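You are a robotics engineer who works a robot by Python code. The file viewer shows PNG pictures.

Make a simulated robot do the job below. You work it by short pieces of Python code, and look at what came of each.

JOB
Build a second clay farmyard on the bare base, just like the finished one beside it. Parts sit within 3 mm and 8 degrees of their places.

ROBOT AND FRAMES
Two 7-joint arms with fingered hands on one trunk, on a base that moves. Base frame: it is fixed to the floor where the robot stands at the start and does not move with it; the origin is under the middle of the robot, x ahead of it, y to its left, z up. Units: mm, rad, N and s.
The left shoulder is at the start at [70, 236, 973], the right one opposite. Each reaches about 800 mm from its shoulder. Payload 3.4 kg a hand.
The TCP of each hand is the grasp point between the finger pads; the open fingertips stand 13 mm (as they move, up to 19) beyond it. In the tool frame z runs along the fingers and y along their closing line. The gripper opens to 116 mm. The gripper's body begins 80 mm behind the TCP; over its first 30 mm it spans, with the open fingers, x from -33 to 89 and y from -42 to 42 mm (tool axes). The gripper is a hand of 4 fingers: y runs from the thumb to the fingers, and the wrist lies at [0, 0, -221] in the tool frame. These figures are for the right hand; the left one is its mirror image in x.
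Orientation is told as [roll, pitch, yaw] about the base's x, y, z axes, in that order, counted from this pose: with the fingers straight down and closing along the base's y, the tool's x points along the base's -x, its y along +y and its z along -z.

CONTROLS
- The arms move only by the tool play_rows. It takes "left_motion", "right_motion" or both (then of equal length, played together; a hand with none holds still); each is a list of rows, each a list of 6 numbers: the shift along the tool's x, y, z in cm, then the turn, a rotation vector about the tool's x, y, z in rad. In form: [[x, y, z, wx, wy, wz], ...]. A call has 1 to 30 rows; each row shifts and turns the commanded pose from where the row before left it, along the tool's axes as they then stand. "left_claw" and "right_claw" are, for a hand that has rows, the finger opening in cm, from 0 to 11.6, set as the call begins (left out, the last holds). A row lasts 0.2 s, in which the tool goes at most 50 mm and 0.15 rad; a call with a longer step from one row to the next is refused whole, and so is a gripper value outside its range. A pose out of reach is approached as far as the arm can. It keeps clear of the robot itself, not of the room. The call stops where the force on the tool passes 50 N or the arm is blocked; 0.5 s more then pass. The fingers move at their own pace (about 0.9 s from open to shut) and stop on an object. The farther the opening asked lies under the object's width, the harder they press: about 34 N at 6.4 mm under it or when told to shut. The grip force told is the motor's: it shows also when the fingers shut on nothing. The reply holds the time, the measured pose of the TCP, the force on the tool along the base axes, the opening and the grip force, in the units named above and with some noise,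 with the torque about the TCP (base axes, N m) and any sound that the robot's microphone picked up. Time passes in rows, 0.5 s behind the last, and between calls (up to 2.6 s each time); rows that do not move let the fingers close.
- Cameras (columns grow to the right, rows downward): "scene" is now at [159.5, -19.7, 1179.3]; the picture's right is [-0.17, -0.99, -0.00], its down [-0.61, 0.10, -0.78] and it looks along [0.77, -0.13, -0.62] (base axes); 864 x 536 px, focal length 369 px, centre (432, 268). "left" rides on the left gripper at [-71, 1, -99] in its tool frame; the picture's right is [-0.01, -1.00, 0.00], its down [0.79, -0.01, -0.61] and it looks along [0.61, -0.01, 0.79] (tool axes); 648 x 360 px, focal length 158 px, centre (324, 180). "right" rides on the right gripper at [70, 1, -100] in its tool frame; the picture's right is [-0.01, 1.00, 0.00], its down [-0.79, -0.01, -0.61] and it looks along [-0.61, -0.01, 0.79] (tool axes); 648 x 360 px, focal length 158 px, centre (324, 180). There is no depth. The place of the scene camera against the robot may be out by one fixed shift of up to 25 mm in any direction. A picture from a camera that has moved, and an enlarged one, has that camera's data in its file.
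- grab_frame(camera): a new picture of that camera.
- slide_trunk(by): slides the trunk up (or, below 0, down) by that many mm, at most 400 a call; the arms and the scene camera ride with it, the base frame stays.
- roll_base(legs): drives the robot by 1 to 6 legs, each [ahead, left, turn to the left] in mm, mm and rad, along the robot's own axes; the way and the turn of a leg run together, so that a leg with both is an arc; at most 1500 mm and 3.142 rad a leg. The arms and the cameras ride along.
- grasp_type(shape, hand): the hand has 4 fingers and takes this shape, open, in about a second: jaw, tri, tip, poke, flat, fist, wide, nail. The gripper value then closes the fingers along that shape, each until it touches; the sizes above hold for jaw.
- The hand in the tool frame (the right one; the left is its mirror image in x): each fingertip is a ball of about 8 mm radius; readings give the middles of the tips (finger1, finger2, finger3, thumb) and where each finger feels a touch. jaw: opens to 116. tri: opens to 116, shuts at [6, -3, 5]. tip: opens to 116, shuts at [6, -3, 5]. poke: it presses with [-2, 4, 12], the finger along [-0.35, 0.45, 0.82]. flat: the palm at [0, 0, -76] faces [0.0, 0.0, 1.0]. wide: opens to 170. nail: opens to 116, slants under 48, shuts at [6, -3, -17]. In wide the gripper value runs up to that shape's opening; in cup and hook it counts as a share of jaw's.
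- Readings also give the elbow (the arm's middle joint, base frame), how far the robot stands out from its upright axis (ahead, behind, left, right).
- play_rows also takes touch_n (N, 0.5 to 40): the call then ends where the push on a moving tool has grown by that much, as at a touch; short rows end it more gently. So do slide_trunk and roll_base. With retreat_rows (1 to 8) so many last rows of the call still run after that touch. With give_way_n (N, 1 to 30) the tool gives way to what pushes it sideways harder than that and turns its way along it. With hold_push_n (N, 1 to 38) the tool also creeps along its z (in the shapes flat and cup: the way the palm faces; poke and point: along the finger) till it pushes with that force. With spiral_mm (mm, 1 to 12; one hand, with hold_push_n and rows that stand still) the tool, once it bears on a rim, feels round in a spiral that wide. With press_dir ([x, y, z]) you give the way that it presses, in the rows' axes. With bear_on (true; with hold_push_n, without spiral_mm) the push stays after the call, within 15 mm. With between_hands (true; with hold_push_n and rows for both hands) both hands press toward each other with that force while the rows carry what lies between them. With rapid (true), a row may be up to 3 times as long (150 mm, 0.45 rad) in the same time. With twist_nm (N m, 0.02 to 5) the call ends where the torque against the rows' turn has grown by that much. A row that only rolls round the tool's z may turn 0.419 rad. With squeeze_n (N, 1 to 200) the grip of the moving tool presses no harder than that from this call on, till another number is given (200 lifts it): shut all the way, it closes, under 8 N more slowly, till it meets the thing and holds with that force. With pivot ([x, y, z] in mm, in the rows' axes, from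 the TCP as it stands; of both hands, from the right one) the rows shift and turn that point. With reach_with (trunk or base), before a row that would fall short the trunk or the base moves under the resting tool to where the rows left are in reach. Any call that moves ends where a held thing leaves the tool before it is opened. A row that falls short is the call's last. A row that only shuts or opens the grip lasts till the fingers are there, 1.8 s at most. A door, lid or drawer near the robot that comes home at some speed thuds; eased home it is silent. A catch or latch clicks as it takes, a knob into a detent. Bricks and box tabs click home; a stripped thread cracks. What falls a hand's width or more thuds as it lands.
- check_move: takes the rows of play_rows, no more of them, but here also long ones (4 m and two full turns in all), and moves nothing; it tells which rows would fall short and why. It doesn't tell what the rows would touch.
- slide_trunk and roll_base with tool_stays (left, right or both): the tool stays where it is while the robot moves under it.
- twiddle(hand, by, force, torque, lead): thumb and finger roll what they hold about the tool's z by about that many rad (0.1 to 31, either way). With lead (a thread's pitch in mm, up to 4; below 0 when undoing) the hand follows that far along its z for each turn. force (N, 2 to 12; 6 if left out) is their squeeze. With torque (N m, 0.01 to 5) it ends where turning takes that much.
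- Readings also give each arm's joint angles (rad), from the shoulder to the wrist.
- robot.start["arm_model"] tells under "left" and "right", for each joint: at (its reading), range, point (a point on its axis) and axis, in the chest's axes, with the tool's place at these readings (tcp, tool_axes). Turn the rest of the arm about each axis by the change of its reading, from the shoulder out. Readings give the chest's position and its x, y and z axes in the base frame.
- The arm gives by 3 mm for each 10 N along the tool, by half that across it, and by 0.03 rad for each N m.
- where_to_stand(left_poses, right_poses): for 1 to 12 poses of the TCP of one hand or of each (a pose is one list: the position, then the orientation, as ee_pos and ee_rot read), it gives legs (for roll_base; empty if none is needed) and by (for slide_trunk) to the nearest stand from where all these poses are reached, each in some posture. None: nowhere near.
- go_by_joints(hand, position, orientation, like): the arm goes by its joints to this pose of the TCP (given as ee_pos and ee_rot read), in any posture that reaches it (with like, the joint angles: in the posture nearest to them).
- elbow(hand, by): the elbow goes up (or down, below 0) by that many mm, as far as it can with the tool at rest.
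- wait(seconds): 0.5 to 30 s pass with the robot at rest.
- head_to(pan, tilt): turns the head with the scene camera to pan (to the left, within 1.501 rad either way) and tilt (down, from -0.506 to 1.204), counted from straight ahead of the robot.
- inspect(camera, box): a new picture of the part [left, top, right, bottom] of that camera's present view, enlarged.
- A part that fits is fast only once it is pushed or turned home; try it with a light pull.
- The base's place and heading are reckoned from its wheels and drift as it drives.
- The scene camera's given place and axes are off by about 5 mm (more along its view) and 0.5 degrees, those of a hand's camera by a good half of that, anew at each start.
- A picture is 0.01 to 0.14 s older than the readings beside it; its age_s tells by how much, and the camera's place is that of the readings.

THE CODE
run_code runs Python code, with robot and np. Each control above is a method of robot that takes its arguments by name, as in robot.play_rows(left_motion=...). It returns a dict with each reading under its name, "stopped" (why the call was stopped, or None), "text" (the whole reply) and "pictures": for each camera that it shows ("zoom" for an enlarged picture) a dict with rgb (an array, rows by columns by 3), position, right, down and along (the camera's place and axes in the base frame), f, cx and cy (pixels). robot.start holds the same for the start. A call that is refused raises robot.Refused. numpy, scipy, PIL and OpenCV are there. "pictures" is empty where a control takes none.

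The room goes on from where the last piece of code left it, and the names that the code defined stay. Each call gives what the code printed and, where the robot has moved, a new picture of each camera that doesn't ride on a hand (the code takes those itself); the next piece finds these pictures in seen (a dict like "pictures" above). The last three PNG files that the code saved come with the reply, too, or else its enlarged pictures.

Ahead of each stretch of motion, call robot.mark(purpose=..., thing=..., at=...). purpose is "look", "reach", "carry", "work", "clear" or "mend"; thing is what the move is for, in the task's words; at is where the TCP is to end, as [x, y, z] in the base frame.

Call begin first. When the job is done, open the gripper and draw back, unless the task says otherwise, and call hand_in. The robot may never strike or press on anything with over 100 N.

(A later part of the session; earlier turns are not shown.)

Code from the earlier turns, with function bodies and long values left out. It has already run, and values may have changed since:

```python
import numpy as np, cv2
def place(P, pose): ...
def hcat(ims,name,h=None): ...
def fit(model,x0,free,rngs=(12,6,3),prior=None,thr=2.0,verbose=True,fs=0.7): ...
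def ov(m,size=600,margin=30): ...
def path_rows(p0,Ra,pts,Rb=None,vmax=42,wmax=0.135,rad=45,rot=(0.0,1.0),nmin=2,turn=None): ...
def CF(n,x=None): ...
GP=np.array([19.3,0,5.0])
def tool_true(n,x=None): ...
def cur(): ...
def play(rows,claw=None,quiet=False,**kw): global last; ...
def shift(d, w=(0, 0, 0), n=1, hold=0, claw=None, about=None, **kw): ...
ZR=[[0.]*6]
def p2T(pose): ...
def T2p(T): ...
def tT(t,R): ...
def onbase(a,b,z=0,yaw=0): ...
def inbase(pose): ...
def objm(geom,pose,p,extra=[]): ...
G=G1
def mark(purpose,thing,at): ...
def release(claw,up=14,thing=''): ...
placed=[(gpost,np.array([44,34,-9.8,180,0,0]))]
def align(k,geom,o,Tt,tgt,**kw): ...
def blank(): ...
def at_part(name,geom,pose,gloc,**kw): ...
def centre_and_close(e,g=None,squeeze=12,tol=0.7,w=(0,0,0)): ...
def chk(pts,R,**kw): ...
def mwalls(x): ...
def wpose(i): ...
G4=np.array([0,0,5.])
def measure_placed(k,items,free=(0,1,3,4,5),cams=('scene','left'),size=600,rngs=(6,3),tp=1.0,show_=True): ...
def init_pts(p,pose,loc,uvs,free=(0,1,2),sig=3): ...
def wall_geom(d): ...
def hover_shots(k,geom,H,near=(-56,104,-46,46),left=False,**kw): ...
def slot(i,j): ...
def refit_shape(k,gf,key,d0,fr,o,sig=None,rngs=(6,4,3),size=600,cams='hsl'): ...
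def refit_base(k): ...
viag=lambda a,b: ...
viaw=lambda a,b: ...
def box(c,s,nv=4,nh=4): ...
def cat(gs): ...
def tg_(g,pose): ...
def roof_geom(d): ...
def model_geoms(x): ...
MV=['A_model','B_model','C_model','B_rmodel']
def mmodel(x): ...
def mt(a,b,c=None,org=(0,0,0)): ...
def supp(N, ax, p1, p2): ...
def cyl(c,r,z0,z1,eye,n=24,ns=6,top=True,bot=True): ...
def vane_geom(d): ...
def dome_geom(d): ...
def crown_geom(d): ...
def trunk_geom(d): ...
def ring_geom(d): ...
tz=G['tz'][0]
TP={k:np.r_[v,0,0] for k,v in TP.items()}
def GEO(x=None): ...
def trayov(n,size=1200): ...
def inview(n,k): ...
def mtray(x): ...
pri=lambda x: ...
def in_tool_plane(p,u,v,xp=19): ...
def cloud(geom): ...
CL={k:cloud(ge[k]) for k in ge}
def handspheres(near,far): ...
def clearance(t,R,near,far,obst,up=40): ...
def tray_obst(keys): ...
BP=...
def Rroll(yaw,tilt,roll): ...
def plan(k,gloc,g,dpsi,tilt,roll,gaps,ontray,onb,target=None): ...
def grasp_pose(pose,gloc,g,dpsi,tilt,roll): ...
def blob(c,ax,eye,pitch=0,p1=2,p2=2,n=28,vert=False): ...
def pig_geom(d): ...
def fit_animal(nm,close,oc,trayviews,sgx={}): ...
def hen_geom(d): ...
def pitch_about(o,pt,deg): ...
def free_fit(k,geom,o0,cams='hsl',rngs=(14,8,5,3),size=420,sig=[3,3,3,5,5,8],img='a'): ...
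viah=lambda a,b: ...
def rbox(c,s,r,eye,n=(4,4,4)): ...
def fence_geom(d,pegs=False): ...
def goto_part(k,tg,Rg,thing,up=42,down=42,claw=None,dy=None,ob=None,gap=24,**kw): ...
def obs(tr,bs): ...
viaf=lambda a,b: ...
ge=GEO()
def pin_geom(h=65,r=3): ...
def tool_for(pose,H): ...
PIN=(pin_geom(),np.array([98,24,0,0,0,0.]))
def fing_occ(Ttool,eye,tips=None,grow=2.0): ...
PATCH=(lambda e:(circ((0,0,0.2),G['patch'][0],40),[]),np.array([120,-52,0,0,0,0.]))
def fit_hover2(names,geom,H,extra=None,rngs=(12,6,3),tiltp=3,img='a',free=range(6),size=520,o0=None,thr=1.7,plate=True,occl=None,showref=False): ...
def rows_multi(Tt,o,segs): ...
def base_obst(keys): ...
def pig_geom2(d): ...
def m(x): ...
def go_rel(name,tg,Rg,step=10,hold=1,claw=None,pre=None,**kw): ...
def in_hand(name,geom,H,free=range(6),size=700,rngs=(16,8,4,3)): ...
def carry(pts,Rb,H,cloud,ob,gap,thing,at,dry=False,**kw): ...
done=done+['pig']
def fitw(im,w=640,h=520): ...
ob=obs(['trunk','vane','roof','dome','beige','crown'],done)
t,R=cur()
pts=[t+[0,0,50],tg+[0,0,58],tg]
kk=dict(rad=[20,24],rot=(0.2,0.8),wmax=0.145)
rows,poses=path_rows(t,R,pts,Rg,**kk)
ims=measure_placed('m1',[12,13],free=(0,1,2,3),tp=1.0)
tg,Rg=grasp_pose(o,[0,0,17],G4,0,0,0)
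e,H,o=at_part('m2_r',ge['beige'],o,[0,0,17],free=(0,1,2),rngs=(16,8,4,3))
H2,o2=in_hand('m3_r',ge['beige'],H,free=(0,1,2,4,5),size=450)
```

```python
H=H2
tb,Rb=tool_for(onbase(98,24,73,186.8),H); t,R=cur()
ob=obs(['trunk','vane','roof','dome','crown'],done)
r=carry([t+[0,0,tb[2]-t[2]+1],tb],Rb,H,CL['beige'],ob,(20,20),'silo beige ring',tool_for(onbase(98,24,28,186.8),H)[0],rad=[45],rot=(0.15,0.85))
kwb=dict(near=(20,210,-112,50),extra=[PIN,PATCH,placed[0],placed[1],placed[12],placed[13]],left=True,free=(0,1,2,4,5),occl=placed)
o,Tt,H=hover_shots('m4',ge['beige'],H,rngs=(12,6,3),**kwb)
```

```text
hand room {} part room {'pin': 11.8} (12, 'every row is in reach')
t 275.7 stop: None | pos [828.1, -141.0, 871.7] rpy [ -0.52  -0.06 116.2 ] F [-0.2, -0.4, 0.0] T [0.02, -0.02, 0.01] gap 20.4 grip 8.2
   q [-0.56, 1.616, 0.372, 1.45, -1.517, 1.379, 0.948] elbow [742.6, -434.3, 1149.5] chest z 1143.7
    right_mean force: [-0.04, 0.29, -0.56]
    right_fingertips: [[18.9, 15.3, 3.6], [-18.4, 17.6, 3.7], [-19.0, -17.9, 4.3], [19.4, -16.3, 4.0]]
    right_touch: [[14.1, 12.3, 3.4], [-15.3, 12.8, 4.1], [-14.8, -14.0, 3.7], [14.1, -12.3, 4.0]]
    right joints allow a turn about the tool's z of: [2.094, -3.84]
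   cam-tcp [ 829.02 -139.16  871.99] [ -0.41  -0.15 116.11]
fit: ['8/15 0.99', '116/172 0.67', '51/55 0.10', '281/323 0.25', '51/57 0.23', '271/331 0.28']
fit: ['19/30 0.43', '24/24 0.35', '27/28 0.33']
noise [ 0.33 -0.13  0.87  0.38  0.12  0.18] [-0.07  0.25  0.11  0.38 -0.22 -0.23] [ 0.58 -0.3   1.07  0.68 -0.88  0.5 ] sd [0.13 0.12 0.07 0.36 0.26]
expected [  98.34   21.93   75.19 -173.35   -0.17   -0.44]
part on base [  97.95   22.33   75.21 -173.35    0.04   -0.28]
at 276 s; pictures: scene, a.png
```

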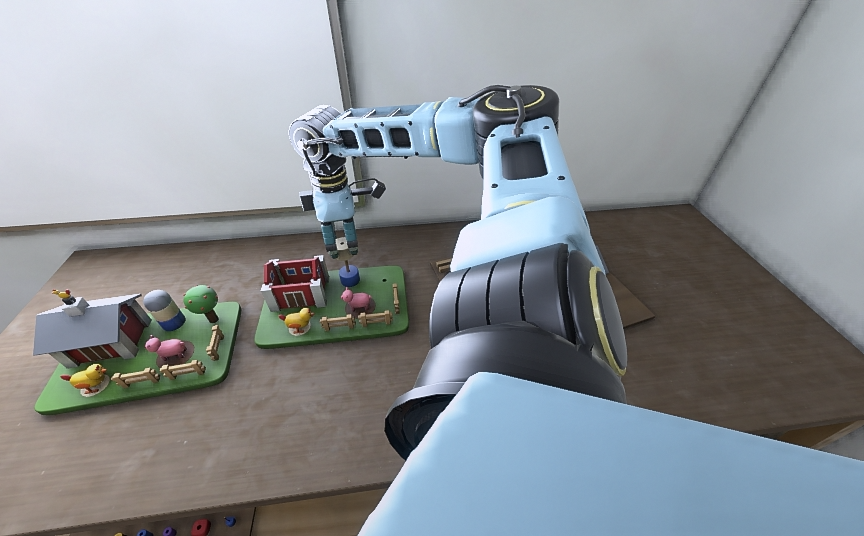

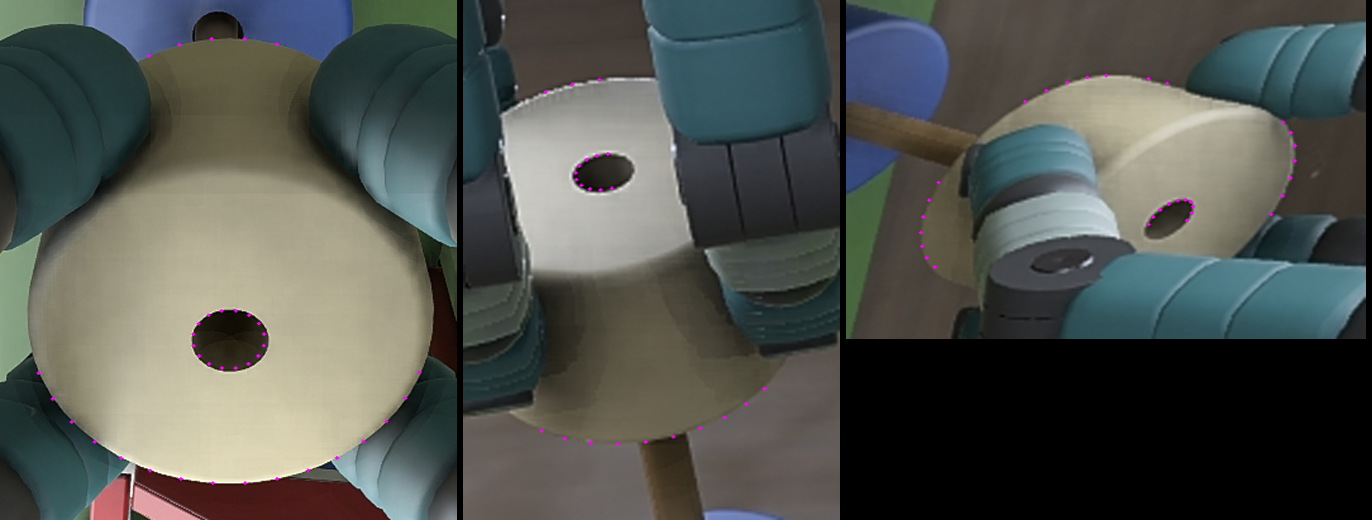

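```python
def seat_round(k,geom,o,Tt,a,b,zh,segs,tol=1.25,touch=3.5,yaw=None,**kw):
    y=inbase(o)[3] if yaw is None else yaw
    for i in range(2):
        o,Tt,H=align(k+str(i),geom,o,Tt,onbase(a,b,zh,y),img=None,**kw); e=inbase(o)
        if yaw is None: y=e[3]
        if np.hypot(*(e[:2]-[a,b]))<tol*1.35 and np.abs(e[4:]).max()<1.5:
            q=np.array([a,b])+0.25*(e[:2]-[a,b])
            rows=rows_multi(Tt,o,[(onbase(*q,min(zh,e[2])-1,y),2.0)]+[(onbase(*q,z,y),s) for z,s in segs]); print(len(rows),'rows')
            play(rows,touch_n=touch)
            return hover_shots(k+'z',geom,H,rngs=(12,6,3),**kw)
        zh=min(zh,e[2])
    print('NOT LOWERED'); blank(); return o,Tt,H
o,Tt,H=seat_round('m5',ge['beige'],o,Tt,98,24,69.5,[(59,2.3),(32,4.9),(22.5,2.0)],**kwb)
```

```text
fit: ['8/12 0.84', '112/172 0.70', '49/52 0.10', '283/319 0.23', '51/56 0.23', '268/328 0.28']
fit: ['21/29 0.37', '23/24 0.25', '25/25 0.19']
noise [ 1.02 -1.18  0.69  0.3   0.48  0.93] [ 0.14  0.24  0.14  0.36 -0.3  -0.07] [ 0.66 -0.03  1.1   0.77 -0.91  0.51] sd [0.13 0.12 0.07 0.35 0.3 ]
expected [  98.78   24.06   68.24 -173.36    0.15    0.27]
part on base [  98.78   23.97   68.23 -173.36    0.54    0.66]
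16 rows
t 280.7 stop: stopped in row 16 (right hand): the force on the tool changed by as much as was asked; the commanded pose now lies on the row's line, as far along as the tool got | pos [830.4, -140.7, 824.6] rpy [ -0.92  -0.29 116.2 ] F [-0.5, 0.5, 1.1] T [-0.04, -0.01, -0.03] gap 20.1 grip 10.4
   q [-0.74, 1.723, 0.309, 1.4, -1.384, 1.148, 0.922] elbow [742.0, -412.9, 1164.9] chest z 1143.6
    right_fingertips: [[18.9, 15.3, 3.6], [-18.5, 17.2, 3.0], [-19.4, -16.7, 4.0], [19.5, -15.2, 3.8]]
    right_touch: [[14.1, 12.2, 4.0], [-16.3, 13.9, 2.6], [-16.0, -14.0, 3.7], [15.3, -11.1, 2.6]]
    right joints allow a turn about the tool's z of: [2.094, -3.84]
    stopped in row 16 (right hand): the force on the tool changed by as much as was asked; the commanded pose now lies on the row's line, as far along as the tool got
   cam-tcp [ 830.67 -138.02  823.84] [ -0.86  -0.34 116.12]
fit: ['6/19 1.21', '57/91 0.64', '44/47 0.10', '237/271 0.19', '44/48 0.27', '232/285 0.29']
fit: ['20/26 0.21', '19/21 0.66', '18/21 0.30']
noise [-0.31 -0.8  -0.11  0.28  0.19  0.48] [ 0.05  0.09  0.26  0.18 -0.19 -0.02] [ 0.75 -0.35  1.22  0.56 -0.92  0.41] sd [0.13 0.13 0.09 0.37 0.29]
expected [  98.37   25.08   27.44 -173.35   -0.01   -0.09]
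part on base [  98.24   24.57   27.72 -173.35    0.27   -0.48]
at 281 s; pictures: scene, a.png
```

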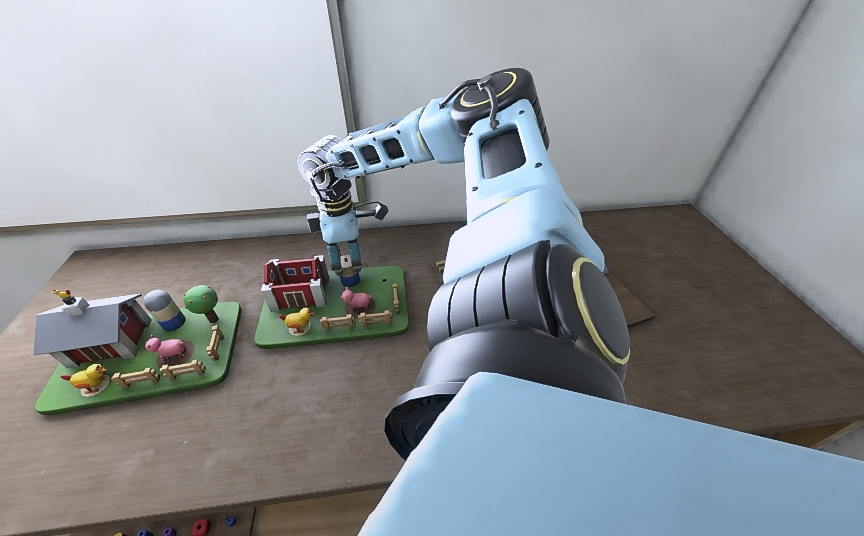

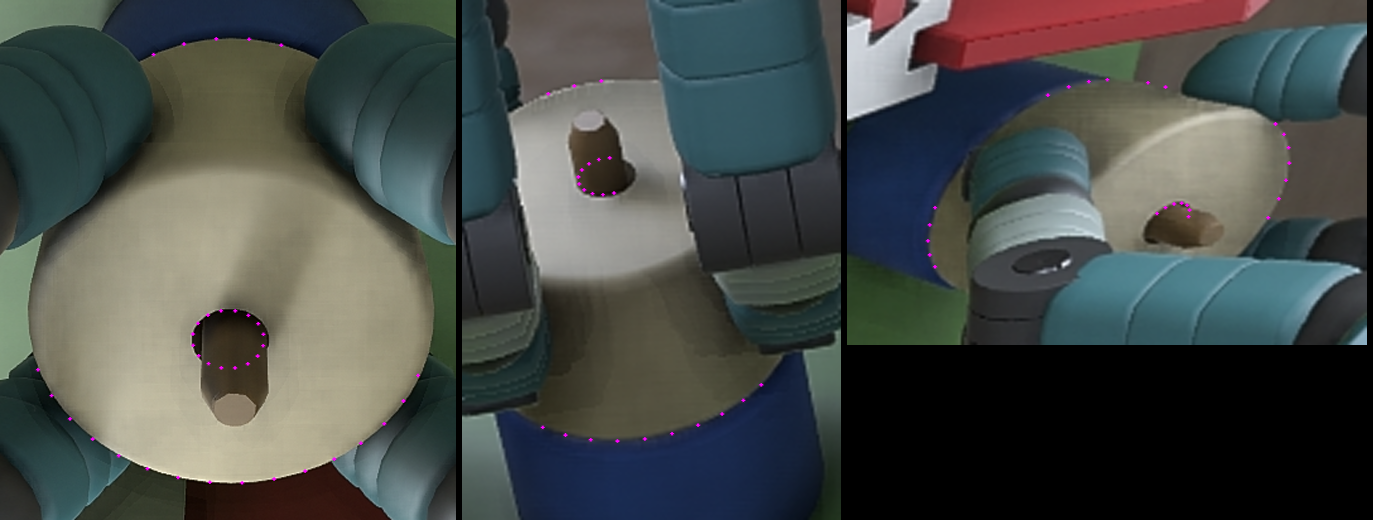

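```python
placed.append((ge['beige'],np.r_[inbase(o)[:2],28,180,0,0.])); done=done+['beige']
for psi in(90,100,116,130,145,160):
    TP['dome'][3]=psi; BP['dome']=[98,24,56,psi+70.8]
    plan('dome',[0,0,9.5],G4,0,0,0,[(20,20),(40,40)],['trunk','vane','roof','crown'],done)
blank()
```

```text
dome tray psi 90 [({'vane': np.float64(11.9)}, np.float64(1.2)), ({'vane': np.float64(8.8)}, np.float64(1.2))]
dome base psi 90 [({'beige': np.float64(3.1)}, np.float64(57.2)), ({'beige': np.float64(8.4)}, np.float64(57.2))]
dome tray psi 100 [({'vane': np.float64(6.1)}, np.float64(1.2)), ({'vane': np.float64(1.6)}, np.float64(1.2))]
dome base psi 100 [({'beige': np.float64(3.2)}, np.float64(57.2)), ({'beige': np.float64(8.5)}, np.float64(57.2))]
dome tray psi 116 [({'vane': np.float64(-0.7)}, np.float64(1.2)), ({'trunk': np.float64(11.1), 'vane': np.float64(-5.9)}, np.float64(1.2))]
dome base psi 116 [({'beige': np.float64(3.2)}, np.float64(57.2)), ({'beige': np.float64(8.5)}, np.float64(57.2))]
dome tray psi 130 [({'vane': np.float64(1.3), 'crown': np.float64(10.8)}, np.float64(1.2)), ({'vane': np.float64(0.5), 'crown': np.float64(8.8)}, np.float64(1.2))]
dome base psi 130 [({'beige': np.float64(3.2)}, np.float64(57.2)), ({'beige': np.float64(8.6), 'barn': np.float64(10.2)}, np.float64(57.2))]
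dome tray psi 145 [({'vane': np.float64(8.1), 'crown': np.float64(5.6)}, np.float64(1.2)), ({'vane': np.float64(7.7), 'crown': np.float64(2.1)}, np.float64(1.2))]
dome base psi 145 [({'beige': np.float64(3.1), 'barn': np.float64(11.8)}, np.float64(57.2)), ({'beige': np.float64(8.6), 'barn': np.float64(6.4)}, np.float64(57.2))]
dome tray psi 160 [({'crown': np.float64(3.7)}, np.float64(1.2)), ({'crown': np.float64(-0.7)}, np.float64(1.2))]
dome base psi 160 [({'beige': np.float64(3.0), 'barn': np.float64(11.5)}, np.float64(57.2)), ({'beige': np.float64(8.5), 'barn': np.float64(4.5)}, np.float64(57.2))]
at 281 s; pictures: z.png
```

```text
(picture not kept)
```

```python
TP['dome'][3]=87; BP['dome']=[98,24,56,87+70.8]
tg,Rg=grasp_pose(TP['dome'],[0,0,9.5],G4,0,0,0)
ob=obs(['trunk','vane','roof','dome','crown'],done)
r=release(36,up=45,thing='silo beige ring')
r=goto_part('dome',tg+[0,0,5],Rg,'silo dome',up=46,down=62,claw=43,gap=43,ob=ob,rot=(0.15,0.75))
e,H,o=at_part('n1_r',ge['dome'],TP['dome'],[0,0,9.5],free=(0,1,2),size=600)
```

```text
least room {'beige': 6.0, 't_dome': 7.1, 't_vane': 9.5}
t 286.0 stop: None | pos [862.7, -511.4, 790.7] rpy [-0.23  0.23 86.92] F [-0.1, 0.2, -0.3] T [-0.01, 0.03, 0.02] gap 41.7 grip 0.0
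   q [-0.925, 0.396, 1.318, 1.745, -2.154, 1.688, 0.6] elbow [588.9, -648.5, 993.5] chest z 1144.5
    right_mean force: [-0.26, -0.05, 0.14]
    right_fingertips: [[19.0, 28.0, 4.3], [-18.4, 29.3, 5.0], [-18.8, -29.4, 4.2], [19.2, -30.2, 4.8]]
    right joints allow a turn about the tool's z of: [2.793, -3.665]
   cam-tcp [ 863.45 -509.13  789.22] [-0.21  0.15 86.97]
fit: ['34/59 0.70']
moved by [-0.09 -1.68  1.06  0.    0.    0.  ] sd [0.04 0.09 0.15]
grasp point in tool [ 3.47 -2.12  8.76]
at 286 s; pictures: scene, a.png
```

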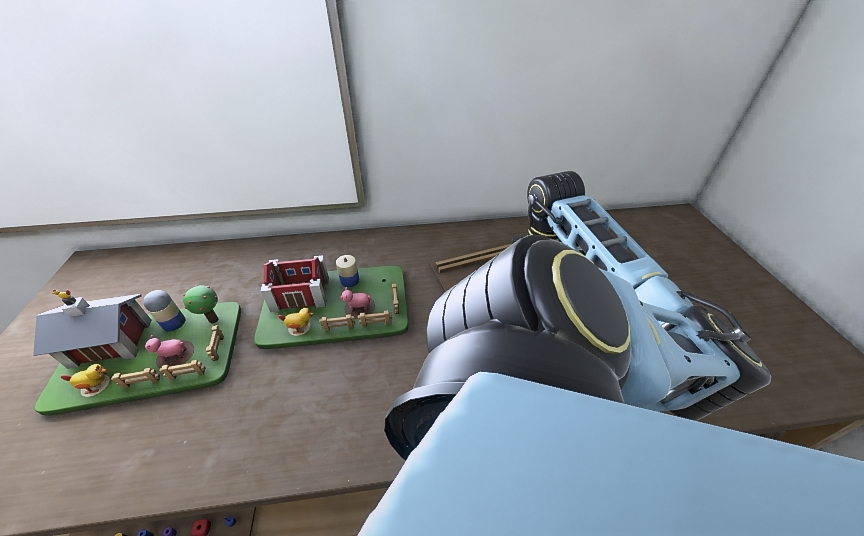

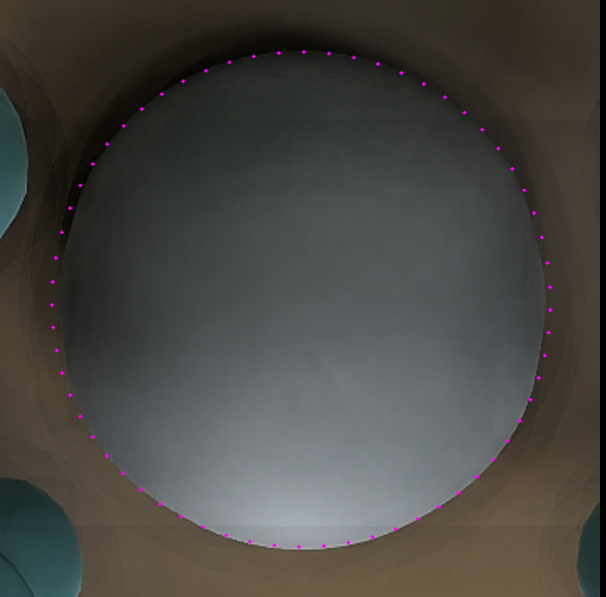

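```python
def lathe(prof,eye,n=48):
    eye=np.array(eye,float); c=np.array([0,0,prof[:,1].mean()]); e=eye-c; D=np.linalg.norm(e); e/=D
    u=np.cross(e,[0,0,1.]); u/=np.linalg.norm(u); v=np.cross(e,u); a=np.linspace(0,2*np.pi,n,endpoint=False)[:,None]+0.03; m=np.cos(a)*u+np.sin(a)*v; N=m
    def sup(N):
        h=np.hypot(N[:,0],N[:,1])+1e-9; s=(h[:,None]*prof[:,0]+N[:,2:3]*prof[:,1])/np.linalg.norm(N,axis=1)[:,None]; w=np.exp((s-s.max(1,keepdims=True))/0.01); w/=w.sum(1,keepdims=True); q=w@prof
        return np.c_[N[:,0]/h*q[:,0],N[:,1]/h*q[:,0],q[:,1]]-c
    for i in range(4):
        P=sup(N); k=((P*m).sum(1)/(D-P@e))[:,None]; N=m+k*e
    P=sup(N); T=np.cross(N,e); T/=np.linalg.norm(T,axis=1)[:,None]; Q=(e*D+(P-e*D)*(D/(D-P@e))[:,None])*0.97
    return np.stack([P,P+0.2*T],1)+c,[Q+c]
def dome_prof(d):
    R,z1,h,p=d[:4]; a=np.linspace(0,np.pi/2,90); b=np.linspace(0,np.pi/2,8)
    return np.r_[np.c_[R-0.8+0.8*np.sin(b),0.8-0.8*np.cos(b)],np.c_[R*np.cos(a)**(2/p),z1+h*np.abs(np.sin(a))**(2/p)]]
dome_geom2=lambda d:(lambda e:lathe(dome_prof(d),e))
def m(x):
    g=dome_geom2(x['d']); out=[]
    for n in MV+['l7_m']:
        out.append(objm(g,T2p(p2T(G['mp'])@p2T(np.r_[x['o'],56,0,0,0])),CF(n)))
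    return out+[objm(g,x['oc'],CF('n1_r'))]
d0=np.array([20,4,20,2.1]); o1=o.copy(); o1[2]=769.2
xx=fit(m,dict(d=d0,o=np.array([98,24.]),oc=o1),dict(d=None,o=None,oc=[0,1,2]),rngs=(16,10,6,3),prior=lambda x:np.r_[(x['d']-d0)/[0.1,3,3,0.5],(x['oc'][2]-tz+0.7)/1.5,(x['o']-[98,24])/0.5])
print(xx['d'],xx['o'],xx['oc']-TP['dome']); M=m(xx); hcat([ov(M[i],500,12) for i in(0,2,-1)],'a')
```

```text
fit: ['40/48 0.45', '41/48 0.30', '37/48 0.49', '46/48 0.38', '43/48 0.42', '38/45 0.42']
[19.83  7.1  17.65  2.25] [97.97 23.99] [ 0.    0.09 -1.2   0.    0.    0.  ]
at 286 s; pictures: a.png
```

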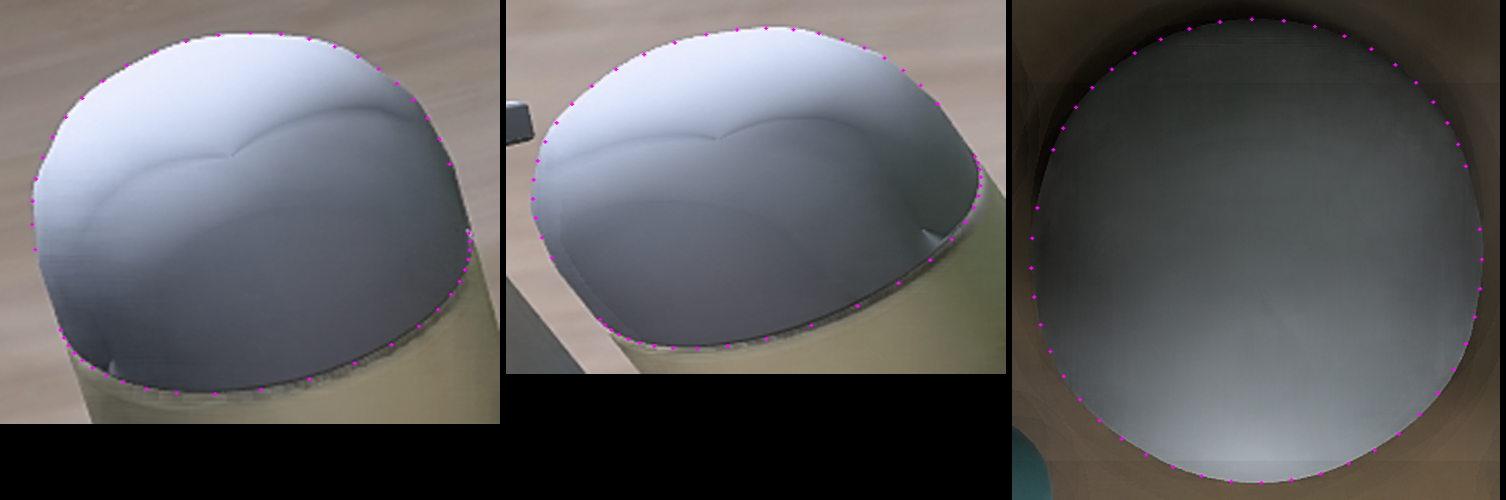

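```python
G['dome2']=xx['d']; ge['dome']=dome_geom2(xx['d']); o=xx['oc']
t,R=tool_true('n1_r'); e=R.T@(place([0,0,9.6],o)-t); print(e); H=np.linalg.inv(tT(t,R))@p2T(o); H[:3,3]-=e-np.array(G4)
t,R=cur(); r=shift(R@(e-np.array(G4)),n=2)
e,H,o=at_part('n2_r',ge['dome'],T2p(tT(*cur())@H),[0,0,9.6],free=(0,1,2),rngs=(16,8,4,3),size=400)
```

```text
[ 1.7  -2.11 10.91]
t 286.7 stop: None | pos [865.8, -511.3, 785.1] rpy [-0.11  0.23 87.03] F [0.2, -0.2, -0.1] T [0.03, 0.0, -0.01] gap 41.7 grip 0.1
   q [-0.922, 0.403, 1.307, 1.717, -2.157, 1.672, 0.586] elbow [589.5, -647.2, 993.2] chest z 1144.5
    right_fingertips: [[19.0, 28.0, 4.3], [-18.4, 29.3, 5.0], [-18.8, -29.4, 4.2], [19.2, -30.2, 4.8]]
    right joints allow a turn about the tool's z of: [2.793, -3.665]
   cam-tcp [ 867.24 -511.1   785.46] [-0.07  0.2  87.03]
fit: ['35/45 0.33']
moved by [-1.4  -0.58 -0.35  0.    0.    0.  ] sd [0.04 0.08 0.13]
grasp point in tool [0.65 1.37 5.35]
at 287 s; pictures: scene, a.png
```

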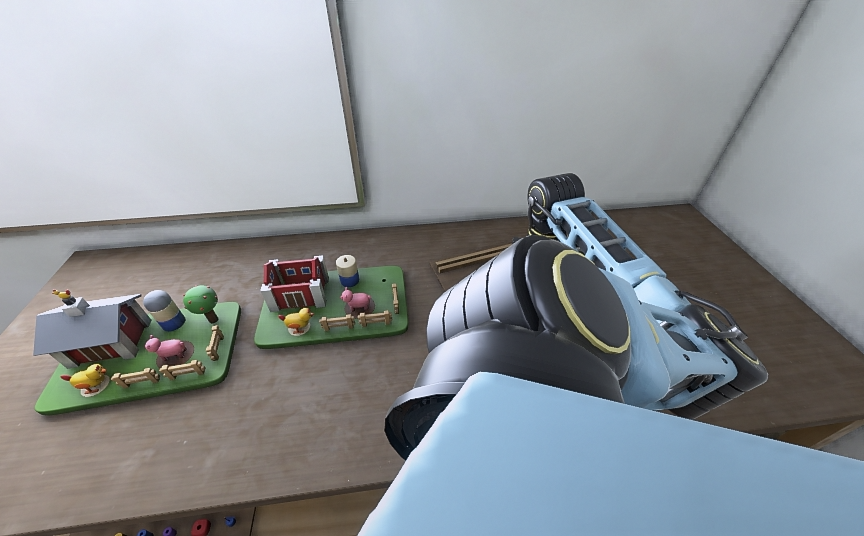

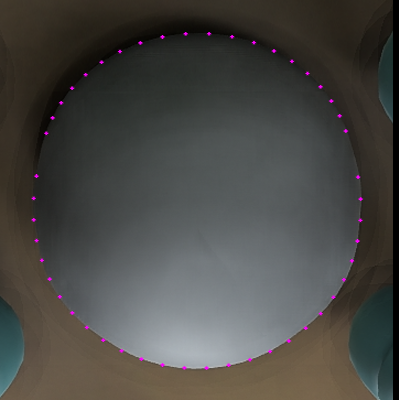

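```python
r=play(ZR*2,claw=0,squeeze_n=12)
H2,o2=in_hand('n3_r',ge['dome'],H,free=(0,1,2),size=500); print(o2,H2[:3,3])
```

```text
t 288.7 stop: None | pos [865.8, -511.5, 785.0] rpy [-0.23  0.23 87.03] F [-0.1, 0.0, 1.0] T [0.02, 0.02, -0.02] gap 17.5 grip 9.4
   q [-0.922, 0.401, 1.307, 1.717, -2.157, 1.67, 0.586] elbow [589.5, -647.2, 993.2] chest z 1144.5
    right_mean force: [-0.21, -0.11, 0.04]
    right_fingertips: [[18.8, 16.5, 4.8], [-17.8, 16.7, 4.3], [-18.9, -16.8, 4.8], [19.0, -14.9, 4.4]]
    right_touch: [[14.6, 12.0, 5.2], [-14.6, 12.4, 4.5], [-15.1, -13.3, 5.2], [14.8, -10.9, 4.0]]
    right joints allow a turn about the tool's z of: [2.793, -3.665]
   cam-tcp [ 867.16 -511.2   785.37] [-0.11  0.19 86.98]
fit: ['19/20 0.18']
moved by [ 1.14 -0.04  0.66  0.    0.    0.  ] sd [0.06 0.11 0.17]
[ 866.9  -511.84  771.07   87.01    0.09    0.04] [ 0.61  0.26 14.3 ]
at 289 s; pictures: scene, a.png
```

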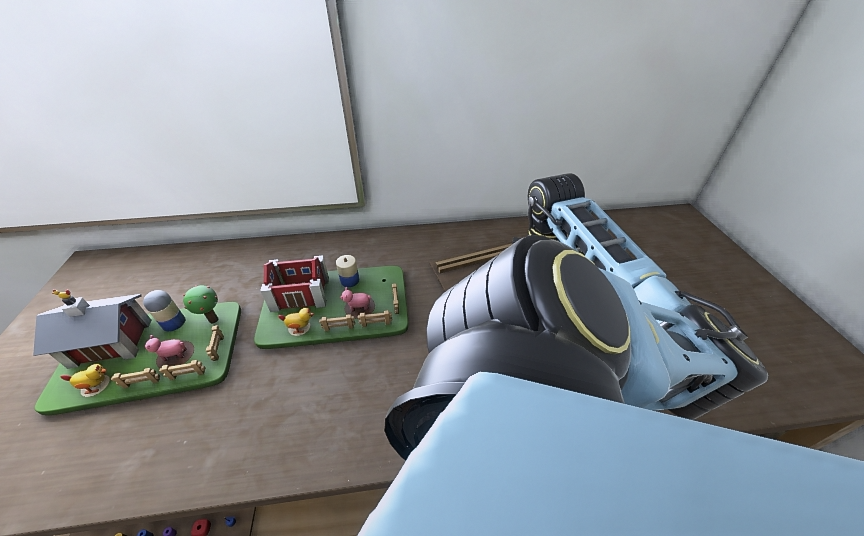

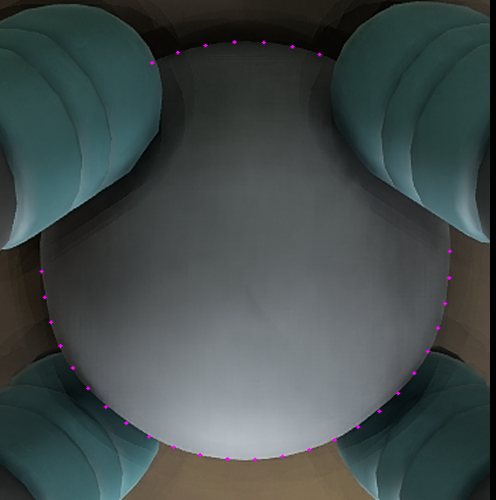

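```python
H=H2
tb,Rb=tool_for(onbase(98,24,73,160),H); t,R=cur()
ob=obs(['trunk','vane','roof','crown'],done)
r=carry([t+[0,0,tb[2]-t[2]+1],tb],Rb,H,CL['dome'],ob,(20,20),'silo dome',tool_for(onbase(98,24,56,160),H)[0],rad=[40],rot=(0.15,0.85),vmax=38)
kwb=dict(near=(20,210,-112,50),extra=[PIN,PATCH,placed[0],placed[1],placed[12],placed[13]],left=True,free=(0,1,2,4,5),occl=placed)
o,Tt,H=hover_shots('n4',ge['dome'],H,rngs=(12,6,3),**kwb)
```

```text
hand room {} part room {'pin': 10.7} (15, 'every row is in reach')
t 292.9 stop: None | pos [828.0, -142.8, 863.0] rpy [-0.06 -0.06 89.38] F [0.5, 0.8, -0.2] T [0.01, 0.0, 0.01] gap 17.0 grip 12.0
   q [-0.436, 1.682, 0.152, 1.435, -1.428, 1.3, 1.395] elbow [741.7, -428.9, 1163.2] chest z 1142.7
    right_mean force: [0.04, 0.0, -0.32]
    right_fingertips: [[19.9, 13.7, 4.4], [-19.7, 16.5, 3.4], [-18.8, -16.1, 5.1], [19.7, -14.3, 2.7]]
    right_touch: [[14.4, 10.6, 4.9], [-15.2, 12.5, 4.1], [-15.3, -13.4, 5.5], [14.8, -11.5, 3.9]]
    right joints allow a turn about the tool's z of: [1.571, -4.363]
   cam-tcp [ 829.56 -141.39  861.51] [ 0.06 -0.01 89.45]
fit: ['6/12 1.01', '117/188 0.73', '44/45 0.09', '247/277 0.21', '43/48 0.24', '239/291 0.31']
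fit: ['16/19 0.26', '10/11 0.09', '4/7 0.38']
noise [-0.79  0.69 -0.12  0.21  0.4   1.22] [ 0.03  0.05  0.19  0.15 -0.26 -0.14] [ 0.66 -0.28  1.03  0.68 -0.94  0.52] sd [0.15 0.25 0.15 1.05 1.47]
expected [100.83  22.32  73.15 160.17   0.33  -0.15]
part on base [100.46  22.57  72.86 160.17   0.97  -0.06]
at 293 s; pictures: scene, a.png
```

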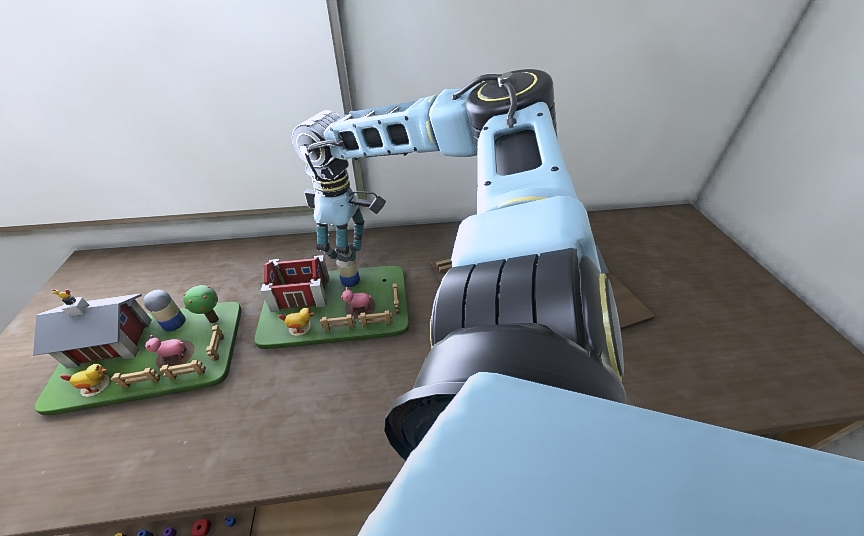

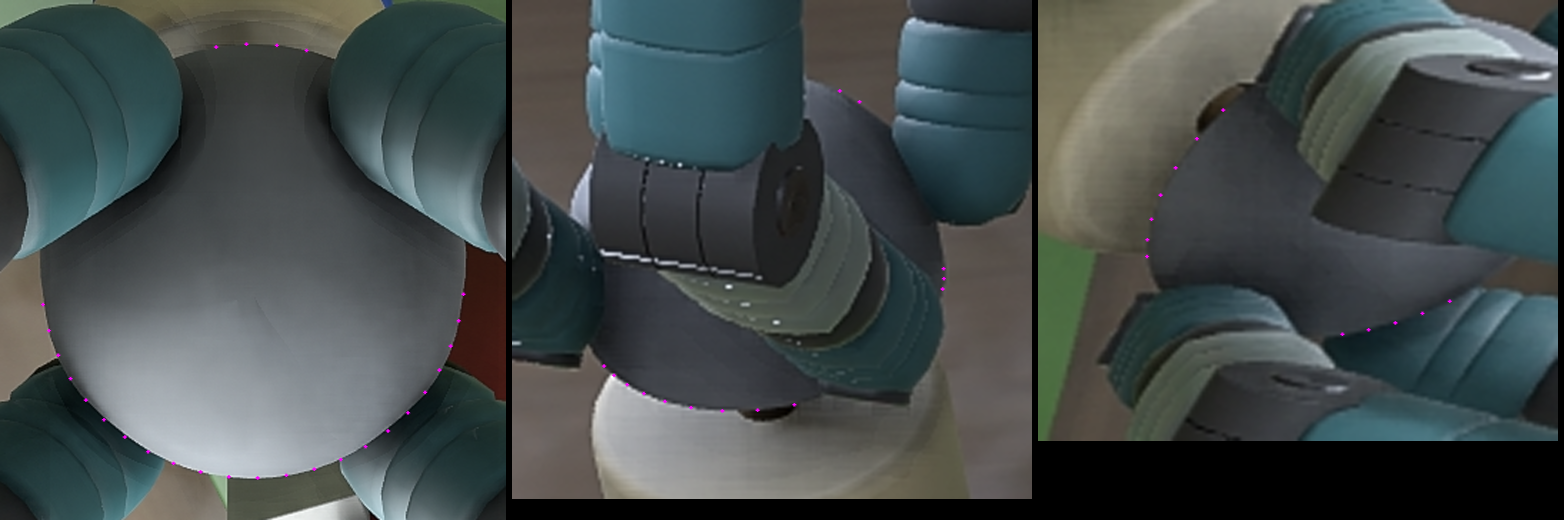

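```python
kwb['tiltp']=1.0
o=o.copy(); q=inbase(o); o=T2p(p2T(G['bp'])@p2T(np.r_[q[:4],0.6,-0.1]))
o,Tt,H=seat_round('n5',ge['dome'],o,Tt,98,24,68.5,[(51,2.0)],**kwb)
```

```text
fit: ['7/12 0.88', '116/189 0.79', '42/43 0.09', '243/272 0.21', '43/48 0.28', '239/294 0.33']
fit: ['17/19 0.25', '11/11 0.16', '5/7 0.19']
noise [-1.14  0.44  0.96  0.07  0.17  0.94] [ 0.19  0.1   0.21  0.14 -0.32 -0.04] [ 0.75 -0.15  1.06  0.68 -0.91  0.43] sd [0.12 0.16 0.13 0.73 0.83]
expected [ 97.41  25.69  68.37 160.15  -0.27  -0.09]
part on base [ 97.38  25.7   68.35 160.15   0.02  -0.08]
fit: ['5/12 1.04', '110/193 0.78', '42/44 0.09', '241/274 0.22', '43/48 0.23', '238/293 0.32']
fit: ['15/19 0.39', '10/10 0.06', '7/7 0.16']
noise [-0.38  0.41 -0.54  0.49  0.14  1.56] [ 0.2   0.18  0.13  0.15 -0.24  0.02] [ 0.69 -0.1   1.08  0.63 -0.85  0.47] sd [0.12 0.17 0.14 0.75 0.86]
expected [ 97.42  23.97  68.51 160.23   0.09  -0.24]
part on base [ 97.36  23.98  68.41 160.23   0.02  -0.4 ]
10 rows
t 296.6 stop: stopped in row 9 (right hand): the force on the tool changed by as much as was asked; the commanded pose now lies on the row's line, as far along as the tool got | pos [828.2, -139.0, 846.8] rpy [-0.8   0.46 89.44] F [-2.0, -2.1, 0.7] T [0.01, 0.04, 0.02] gap 16.8 grip 12.4
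   q [-0.59, 1.761, 0.183, 1.41, -1.351, 1.196, 1.389] elbow [742.1, -415.3, 1178.5] chest z 1144.0
    right_fingertips: [[19.9, 13.7, 4.4], [-19.7, 16.5, 3.4], [-18.8, -16.1, 5.1], [18.6, -13.0, 3.3]]
    right_touch: [[14.6, 11.3, 4.8], [-14.6, 12.9, 3.4], [-15.1, -12.5, 5.6], [15.6, -10.6, 3.7]]
    right joints allow a turn about the tool's z of: [1.571, -4.363]
    heard: snap
    stopped in row 9 (right hand): the force on the tool changed by as much as was asked; the commanded pose now lies on the row's line, as far along as the tool got
   cam-tcp [ 830.53 -137.52  845.94] [-0.79  0.39 89.46]
fit: ['6/12 0.97', '108/182 0.85', '43/45 0.08', '232/264 0.26', '41/48 0.28', '239/293 0.30']
fit: ['13/18 0.51', '10/11 0.15', '7/7 0.21']
noise [-0.21 -0.69  0.07  0.42  0.1   1.16] [ 0.13  0.09  0.13  0.12 -0.26 -0.01] [ 0.74 -0.22  1.15  0.59 -0.91  0.4 ] sd [0.12 0.17 0.15 0.74 0.86]
expected [ 97.97  24.1   56.17 160.17  -0.04   0.17]
part on base [ 98.07  24.04  56.33 160.17  -0.11   0.05]
at 297 s; pictures: scene, a.png
```

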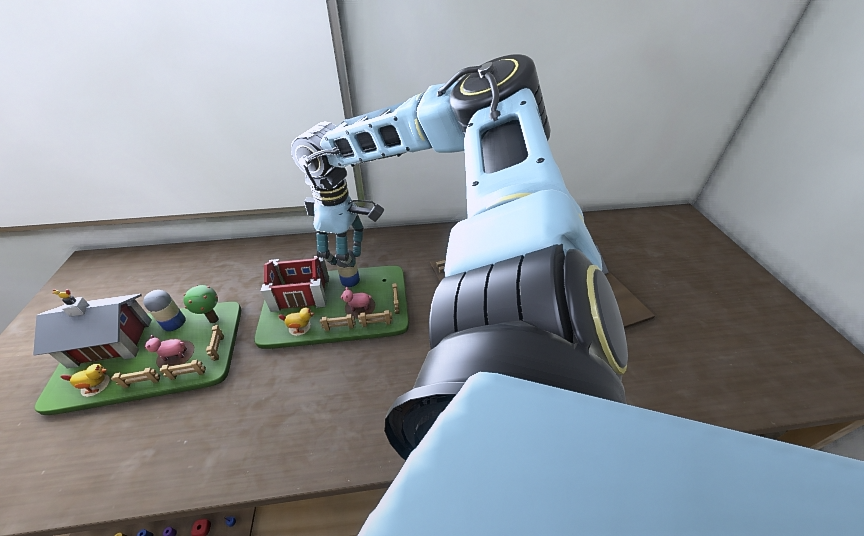

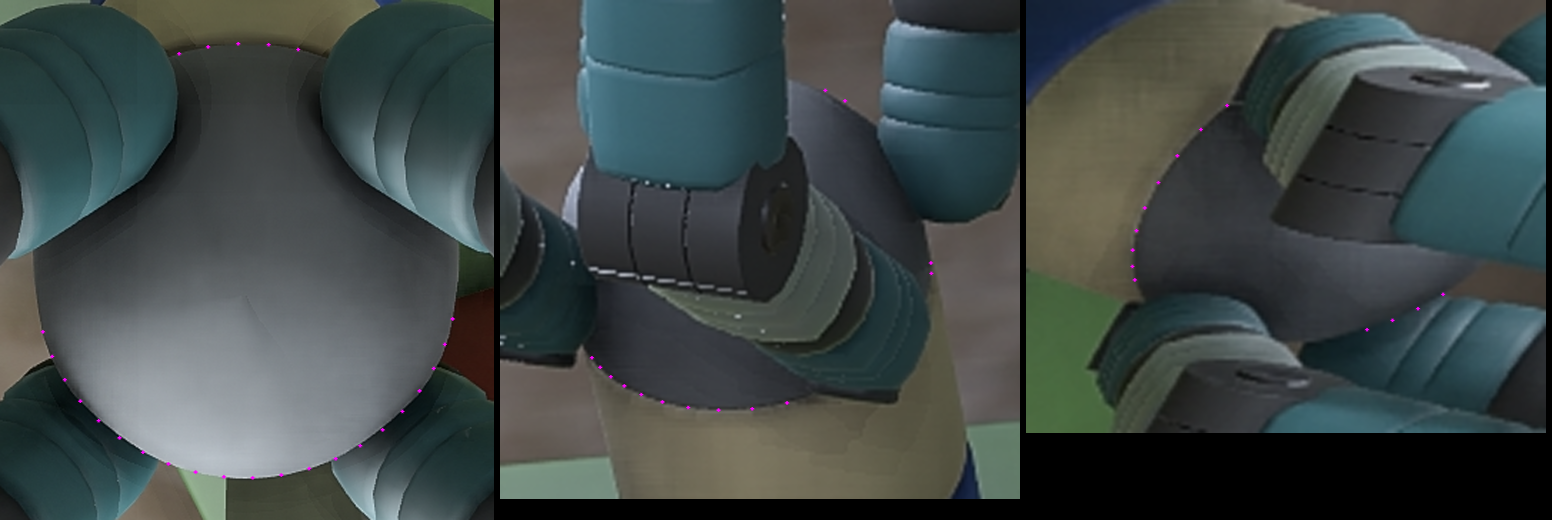

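```python
mark('work','light pull on silo dome',cur()[0]+[0,0,1])
r=shift([0,0,2.4],n=4,touch_n=2.5)
o,Tt,H=hover_shots('n6',ge['dome'],H,rngs=(8,4,3),**kwb)
```

```text
t 297.7 stop: stopped in row 3 (right hand): the force on the tool changed by as much as was asked; the commanded pose now lies on the row's line, as far along as the tool got | pos [828.3, -139.2, 846.9] rpy [-0.8   0.34 89.5 ] F [-2.1, 1.9, 0.0] T [0.05, 0.0, 0.01] gap 16.7 grip 11.9
   q [-0.574, 1.751, 0.176, 1.414, -1.361, 1.201, 1.389] elbow [740.9, -415.9, 1173.3] chest z 1144.8
    right_fingertips: [[19.9, 13.7, 4.4], [-19.7, 16.5, 3.4], [-18.8, -16.1, 5.1], [18.6, -13.0, 3.3]]
    right_touch: [[13.7, 11.7, 4.9], [-15.3, 12.9, 4.2], [-14.4, -13.5, 4.2], [14.1, -11.4, 4.1]]
    right joints allow a turn about the tool's z of: [1.571, -4.363]
    stopped in row 3 (right hand): the force on the tool changed by as much as was asked; the commanded pose now lies on the row's line, as far along as the tool got
   cam-tcp [ 830.66 -137.63  846.  ] [-0.75  0.35 89.47]
fit: ['6/12 1.08', '106/181 0.85', '42/44 0.09', '235/262 0.24', '42/48 0.25', '239/294 0.32']
fit: ['13/16 0.30', '11/11 0.10', '8/8 0.14']
noise [-0.2  -0.74  0.01  0.11  0.19  0.97] [ 0.21  0.14  0.05  0.19 -0.29 -0.06] [ 0.66 -0.12  1.07  0.74 -0.81  0.41] sd [0.12 0.17 0.15 0.73 0.84]
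expected [ 98.23  24.08  56.42 160.2   -0.07  -0.01]
part on base [ 98.02  24.07  56.27 160.2    0.02  -0.  ]
at 298 s; pictures: scene, a.png
```

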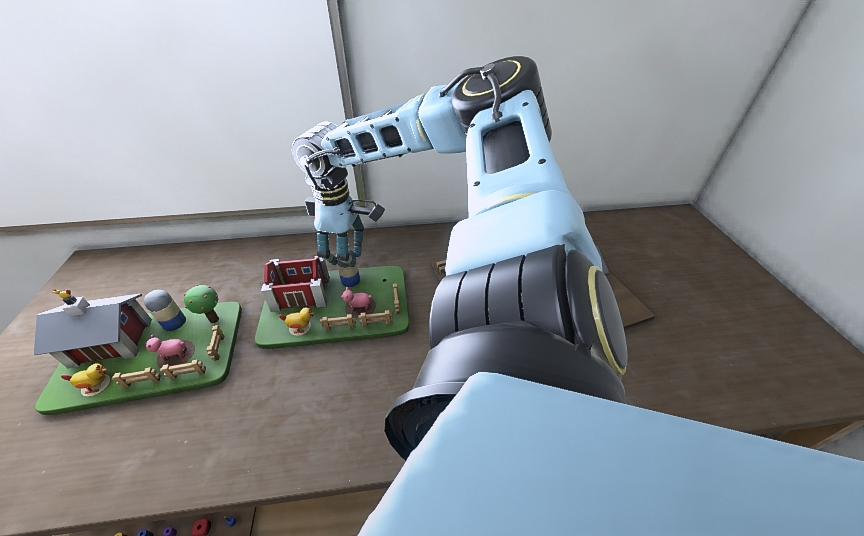

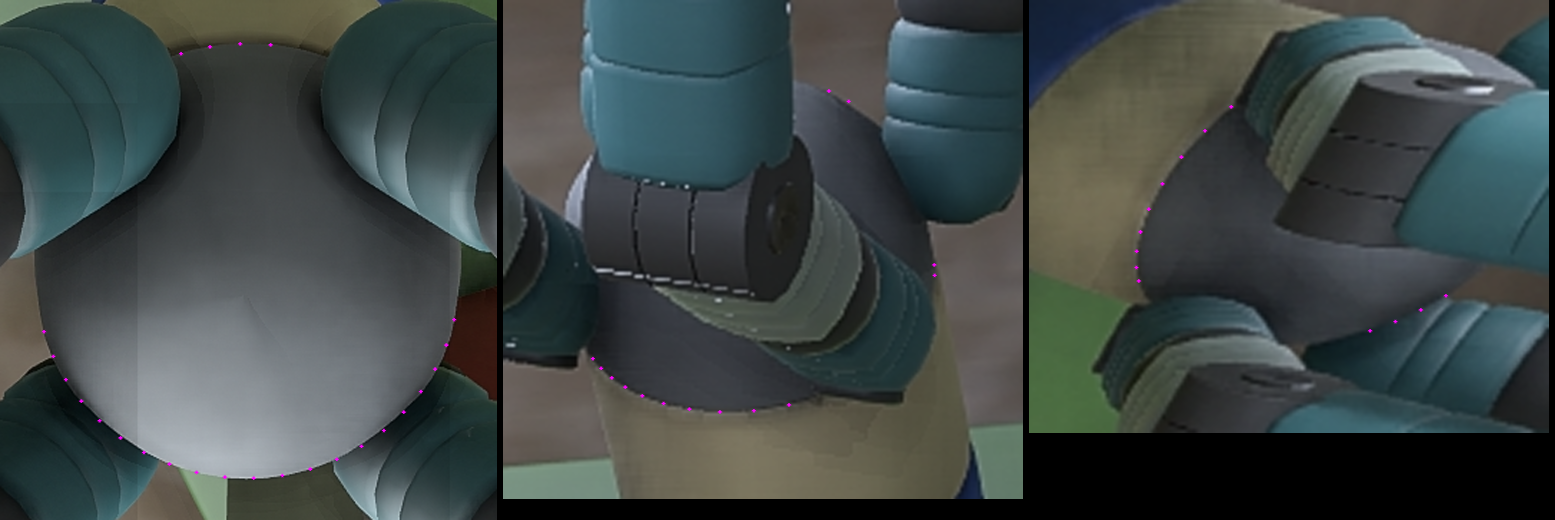

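```python
placed.append((ge['dome'],np.array([98,24,56.2,0,0,0.]))); done=done+['dome']
for psi in range(-15,300,15):
    TP['trunk'][3]=psi; BP['trunk']=[170,16,0,psi+70.8]; out=[]
    for nm,pose,ob in(('tray',TP['trunk'],tray_obst(['vane','roof','crown'])),('base',onbase(*BP['trunk']),base_obst(done))):
        t_,R_=grasp_pose(pose,[0,0,27],GP,0,0,0)
        out.append([{k:float(v) for k,v in clearance(t_,R_,n_,f_,ob)[0].items()} for n_,f_ in[(14,0),(30,30)]])
    print(psi,out)
blank()
```

```text
-15 [[{}, {'roof': 6.2}], [{'dome': 6.0}, {'beige': 11.5, 'dome': 5.0}]]
0 [[{}, {'roof': 10.0}], [{'beige': 6.5, 'dome': -2.6}, {'beige': 4.2, 'dome': -4.6}]]
15 [[{}, {'roof': 9.8}], [{'beige': 4.9, 'dome': -5.6}, {'beige': 2.2, 'dome': -8.1}]]
30 [[{'vane': 10.5}, {'roof': 10.8}], [{'beige': 7.1, 'dome': -1.5}, {'beige': 3.6, 'dome': -5.2}]]
45 [[{'vane': 7.6}, {'vane': 8.6}], [{'beige': -0.3, 'dome': -12.6}, {'blue': 7.5, 'beige': -6.5, 'dome': -12.7}]]
60 [[{'vane': 4.4}, {'vane': 4.0}], [{'blue': 11.2, 'beige': -5.5, 'dome': -13.2}, {'blue': 0.9, 'beige': -8.8, 'dome': -12.5}]]
75 [[{'vane': 2.1}, {'vane': -0.7}], [{'blue': 6.2, 'beige': -3.2, 'dome': -5.1}, {'blue': -0.5, 'beige': -3.8, 'dome': -3.7}]]
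90 [[{'vane': 1.1}, {'vane': -2.7}], [{'blue': 4.6, 'beige': 2.4, 'dome': 2.9}, {'blue': 4.6, 'beige': 4.7, 'dome': 4.5}]]
105 [[{'vane': 2.4}, {'vane': 0.0}], [{'blue': 6.1, 'beige': 6.2, 'dome': 5.7}, {'blue': 11.1, 'beige': 11.1, 'dome': 11.0}]]
120 [[{'vane': 5.2}, {'vane': 5.1}], [{'blue': 4.7, 'beige': 1.2, 'dome': 1.0}, {'blue': 2.7, 'beige': 2.3, 'dome': 2.3}]]
135 [[{'vane': 8.7}, {'vane': 10.1}], [{'blue': 7.4, 'beige': -4.8, 'dome': -7.0}, {'f2': 9.3, 'blue': -1.1, 'beige': -6.3, 'dome': -6.8}]]
150 [[{'vane': 9.5}, {'vane': 5.6}], [{'beige': -4.2, 'dome': -10.7}, {'f2': 11.0, 'blue': 2.2, 'beige': -7.9, 'dome': -11.0}]]
165 [[{'vane': 5.5}, {'vane': 2.9}], [{'beige': 2.0, 'dome': -8.4}, {'f2': 8.4, 'blue': 9.8, 'beige': -4.3, 'dome': -11.5}]]
180 [[{'vane': 1.2}, {'vane': 8.9, 'roof': 10.1}], [{'f2': 8.2, 'beige': 7.2, 'dome': -0.9}, {'f2': -2.3, 'beige': 4.3, 'dome': -2.8}]]
195 [[{'vane': 2.9}, {'roof': 9.8}], [{'f2': 1.1, 'beige': 5.9, 'dome': -3.6}, {'f2': -7.0, 'beige': 2.7, 'dome': -6.0}]]
210 [[{'vane': 1.9}, {'vane': 6.5, 'roof': 10.6}], [{'f2': -3.6, 'beige': 9.0, 'dome': 1.4}, {'f2': -0.1, 'beige': 6.4, 'dome': -0.3}]]
225 [[{'vane': 7.1}, {'vane': 2.7, 'roof': 2.6}], [{'f2': -0.2, 'dome': 10.7}, {'f2': 11.5, 'dome': 9.8}]]
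240 [[{'vane': 4.0, 'roof': 5.9}, {'vane': 3.5, 'roof': -6.1}], [{'f2': -3.8}, {'f2': 2.1}]]
255 [[{'vane': 1.8, 'roof': -1.7}, {'vane': -1.1, 'roof': -5.0}], [{'f2': 0.6}, {'f2': -6.6}]]
270 [[{'vane': 1.2, 'roof': -4.0}, {'vane': -2.6, 'roof': 0.6}], [{'f2': 8.3}, {'f2': -2.8}]]
285 [[{'vane': 2.7, 'roof': -2.7}, {'vane': 0.5, 'roof': 3.7}], [{}, {'f2': 8.1}]]
at 298 s; pictures: z.png
```

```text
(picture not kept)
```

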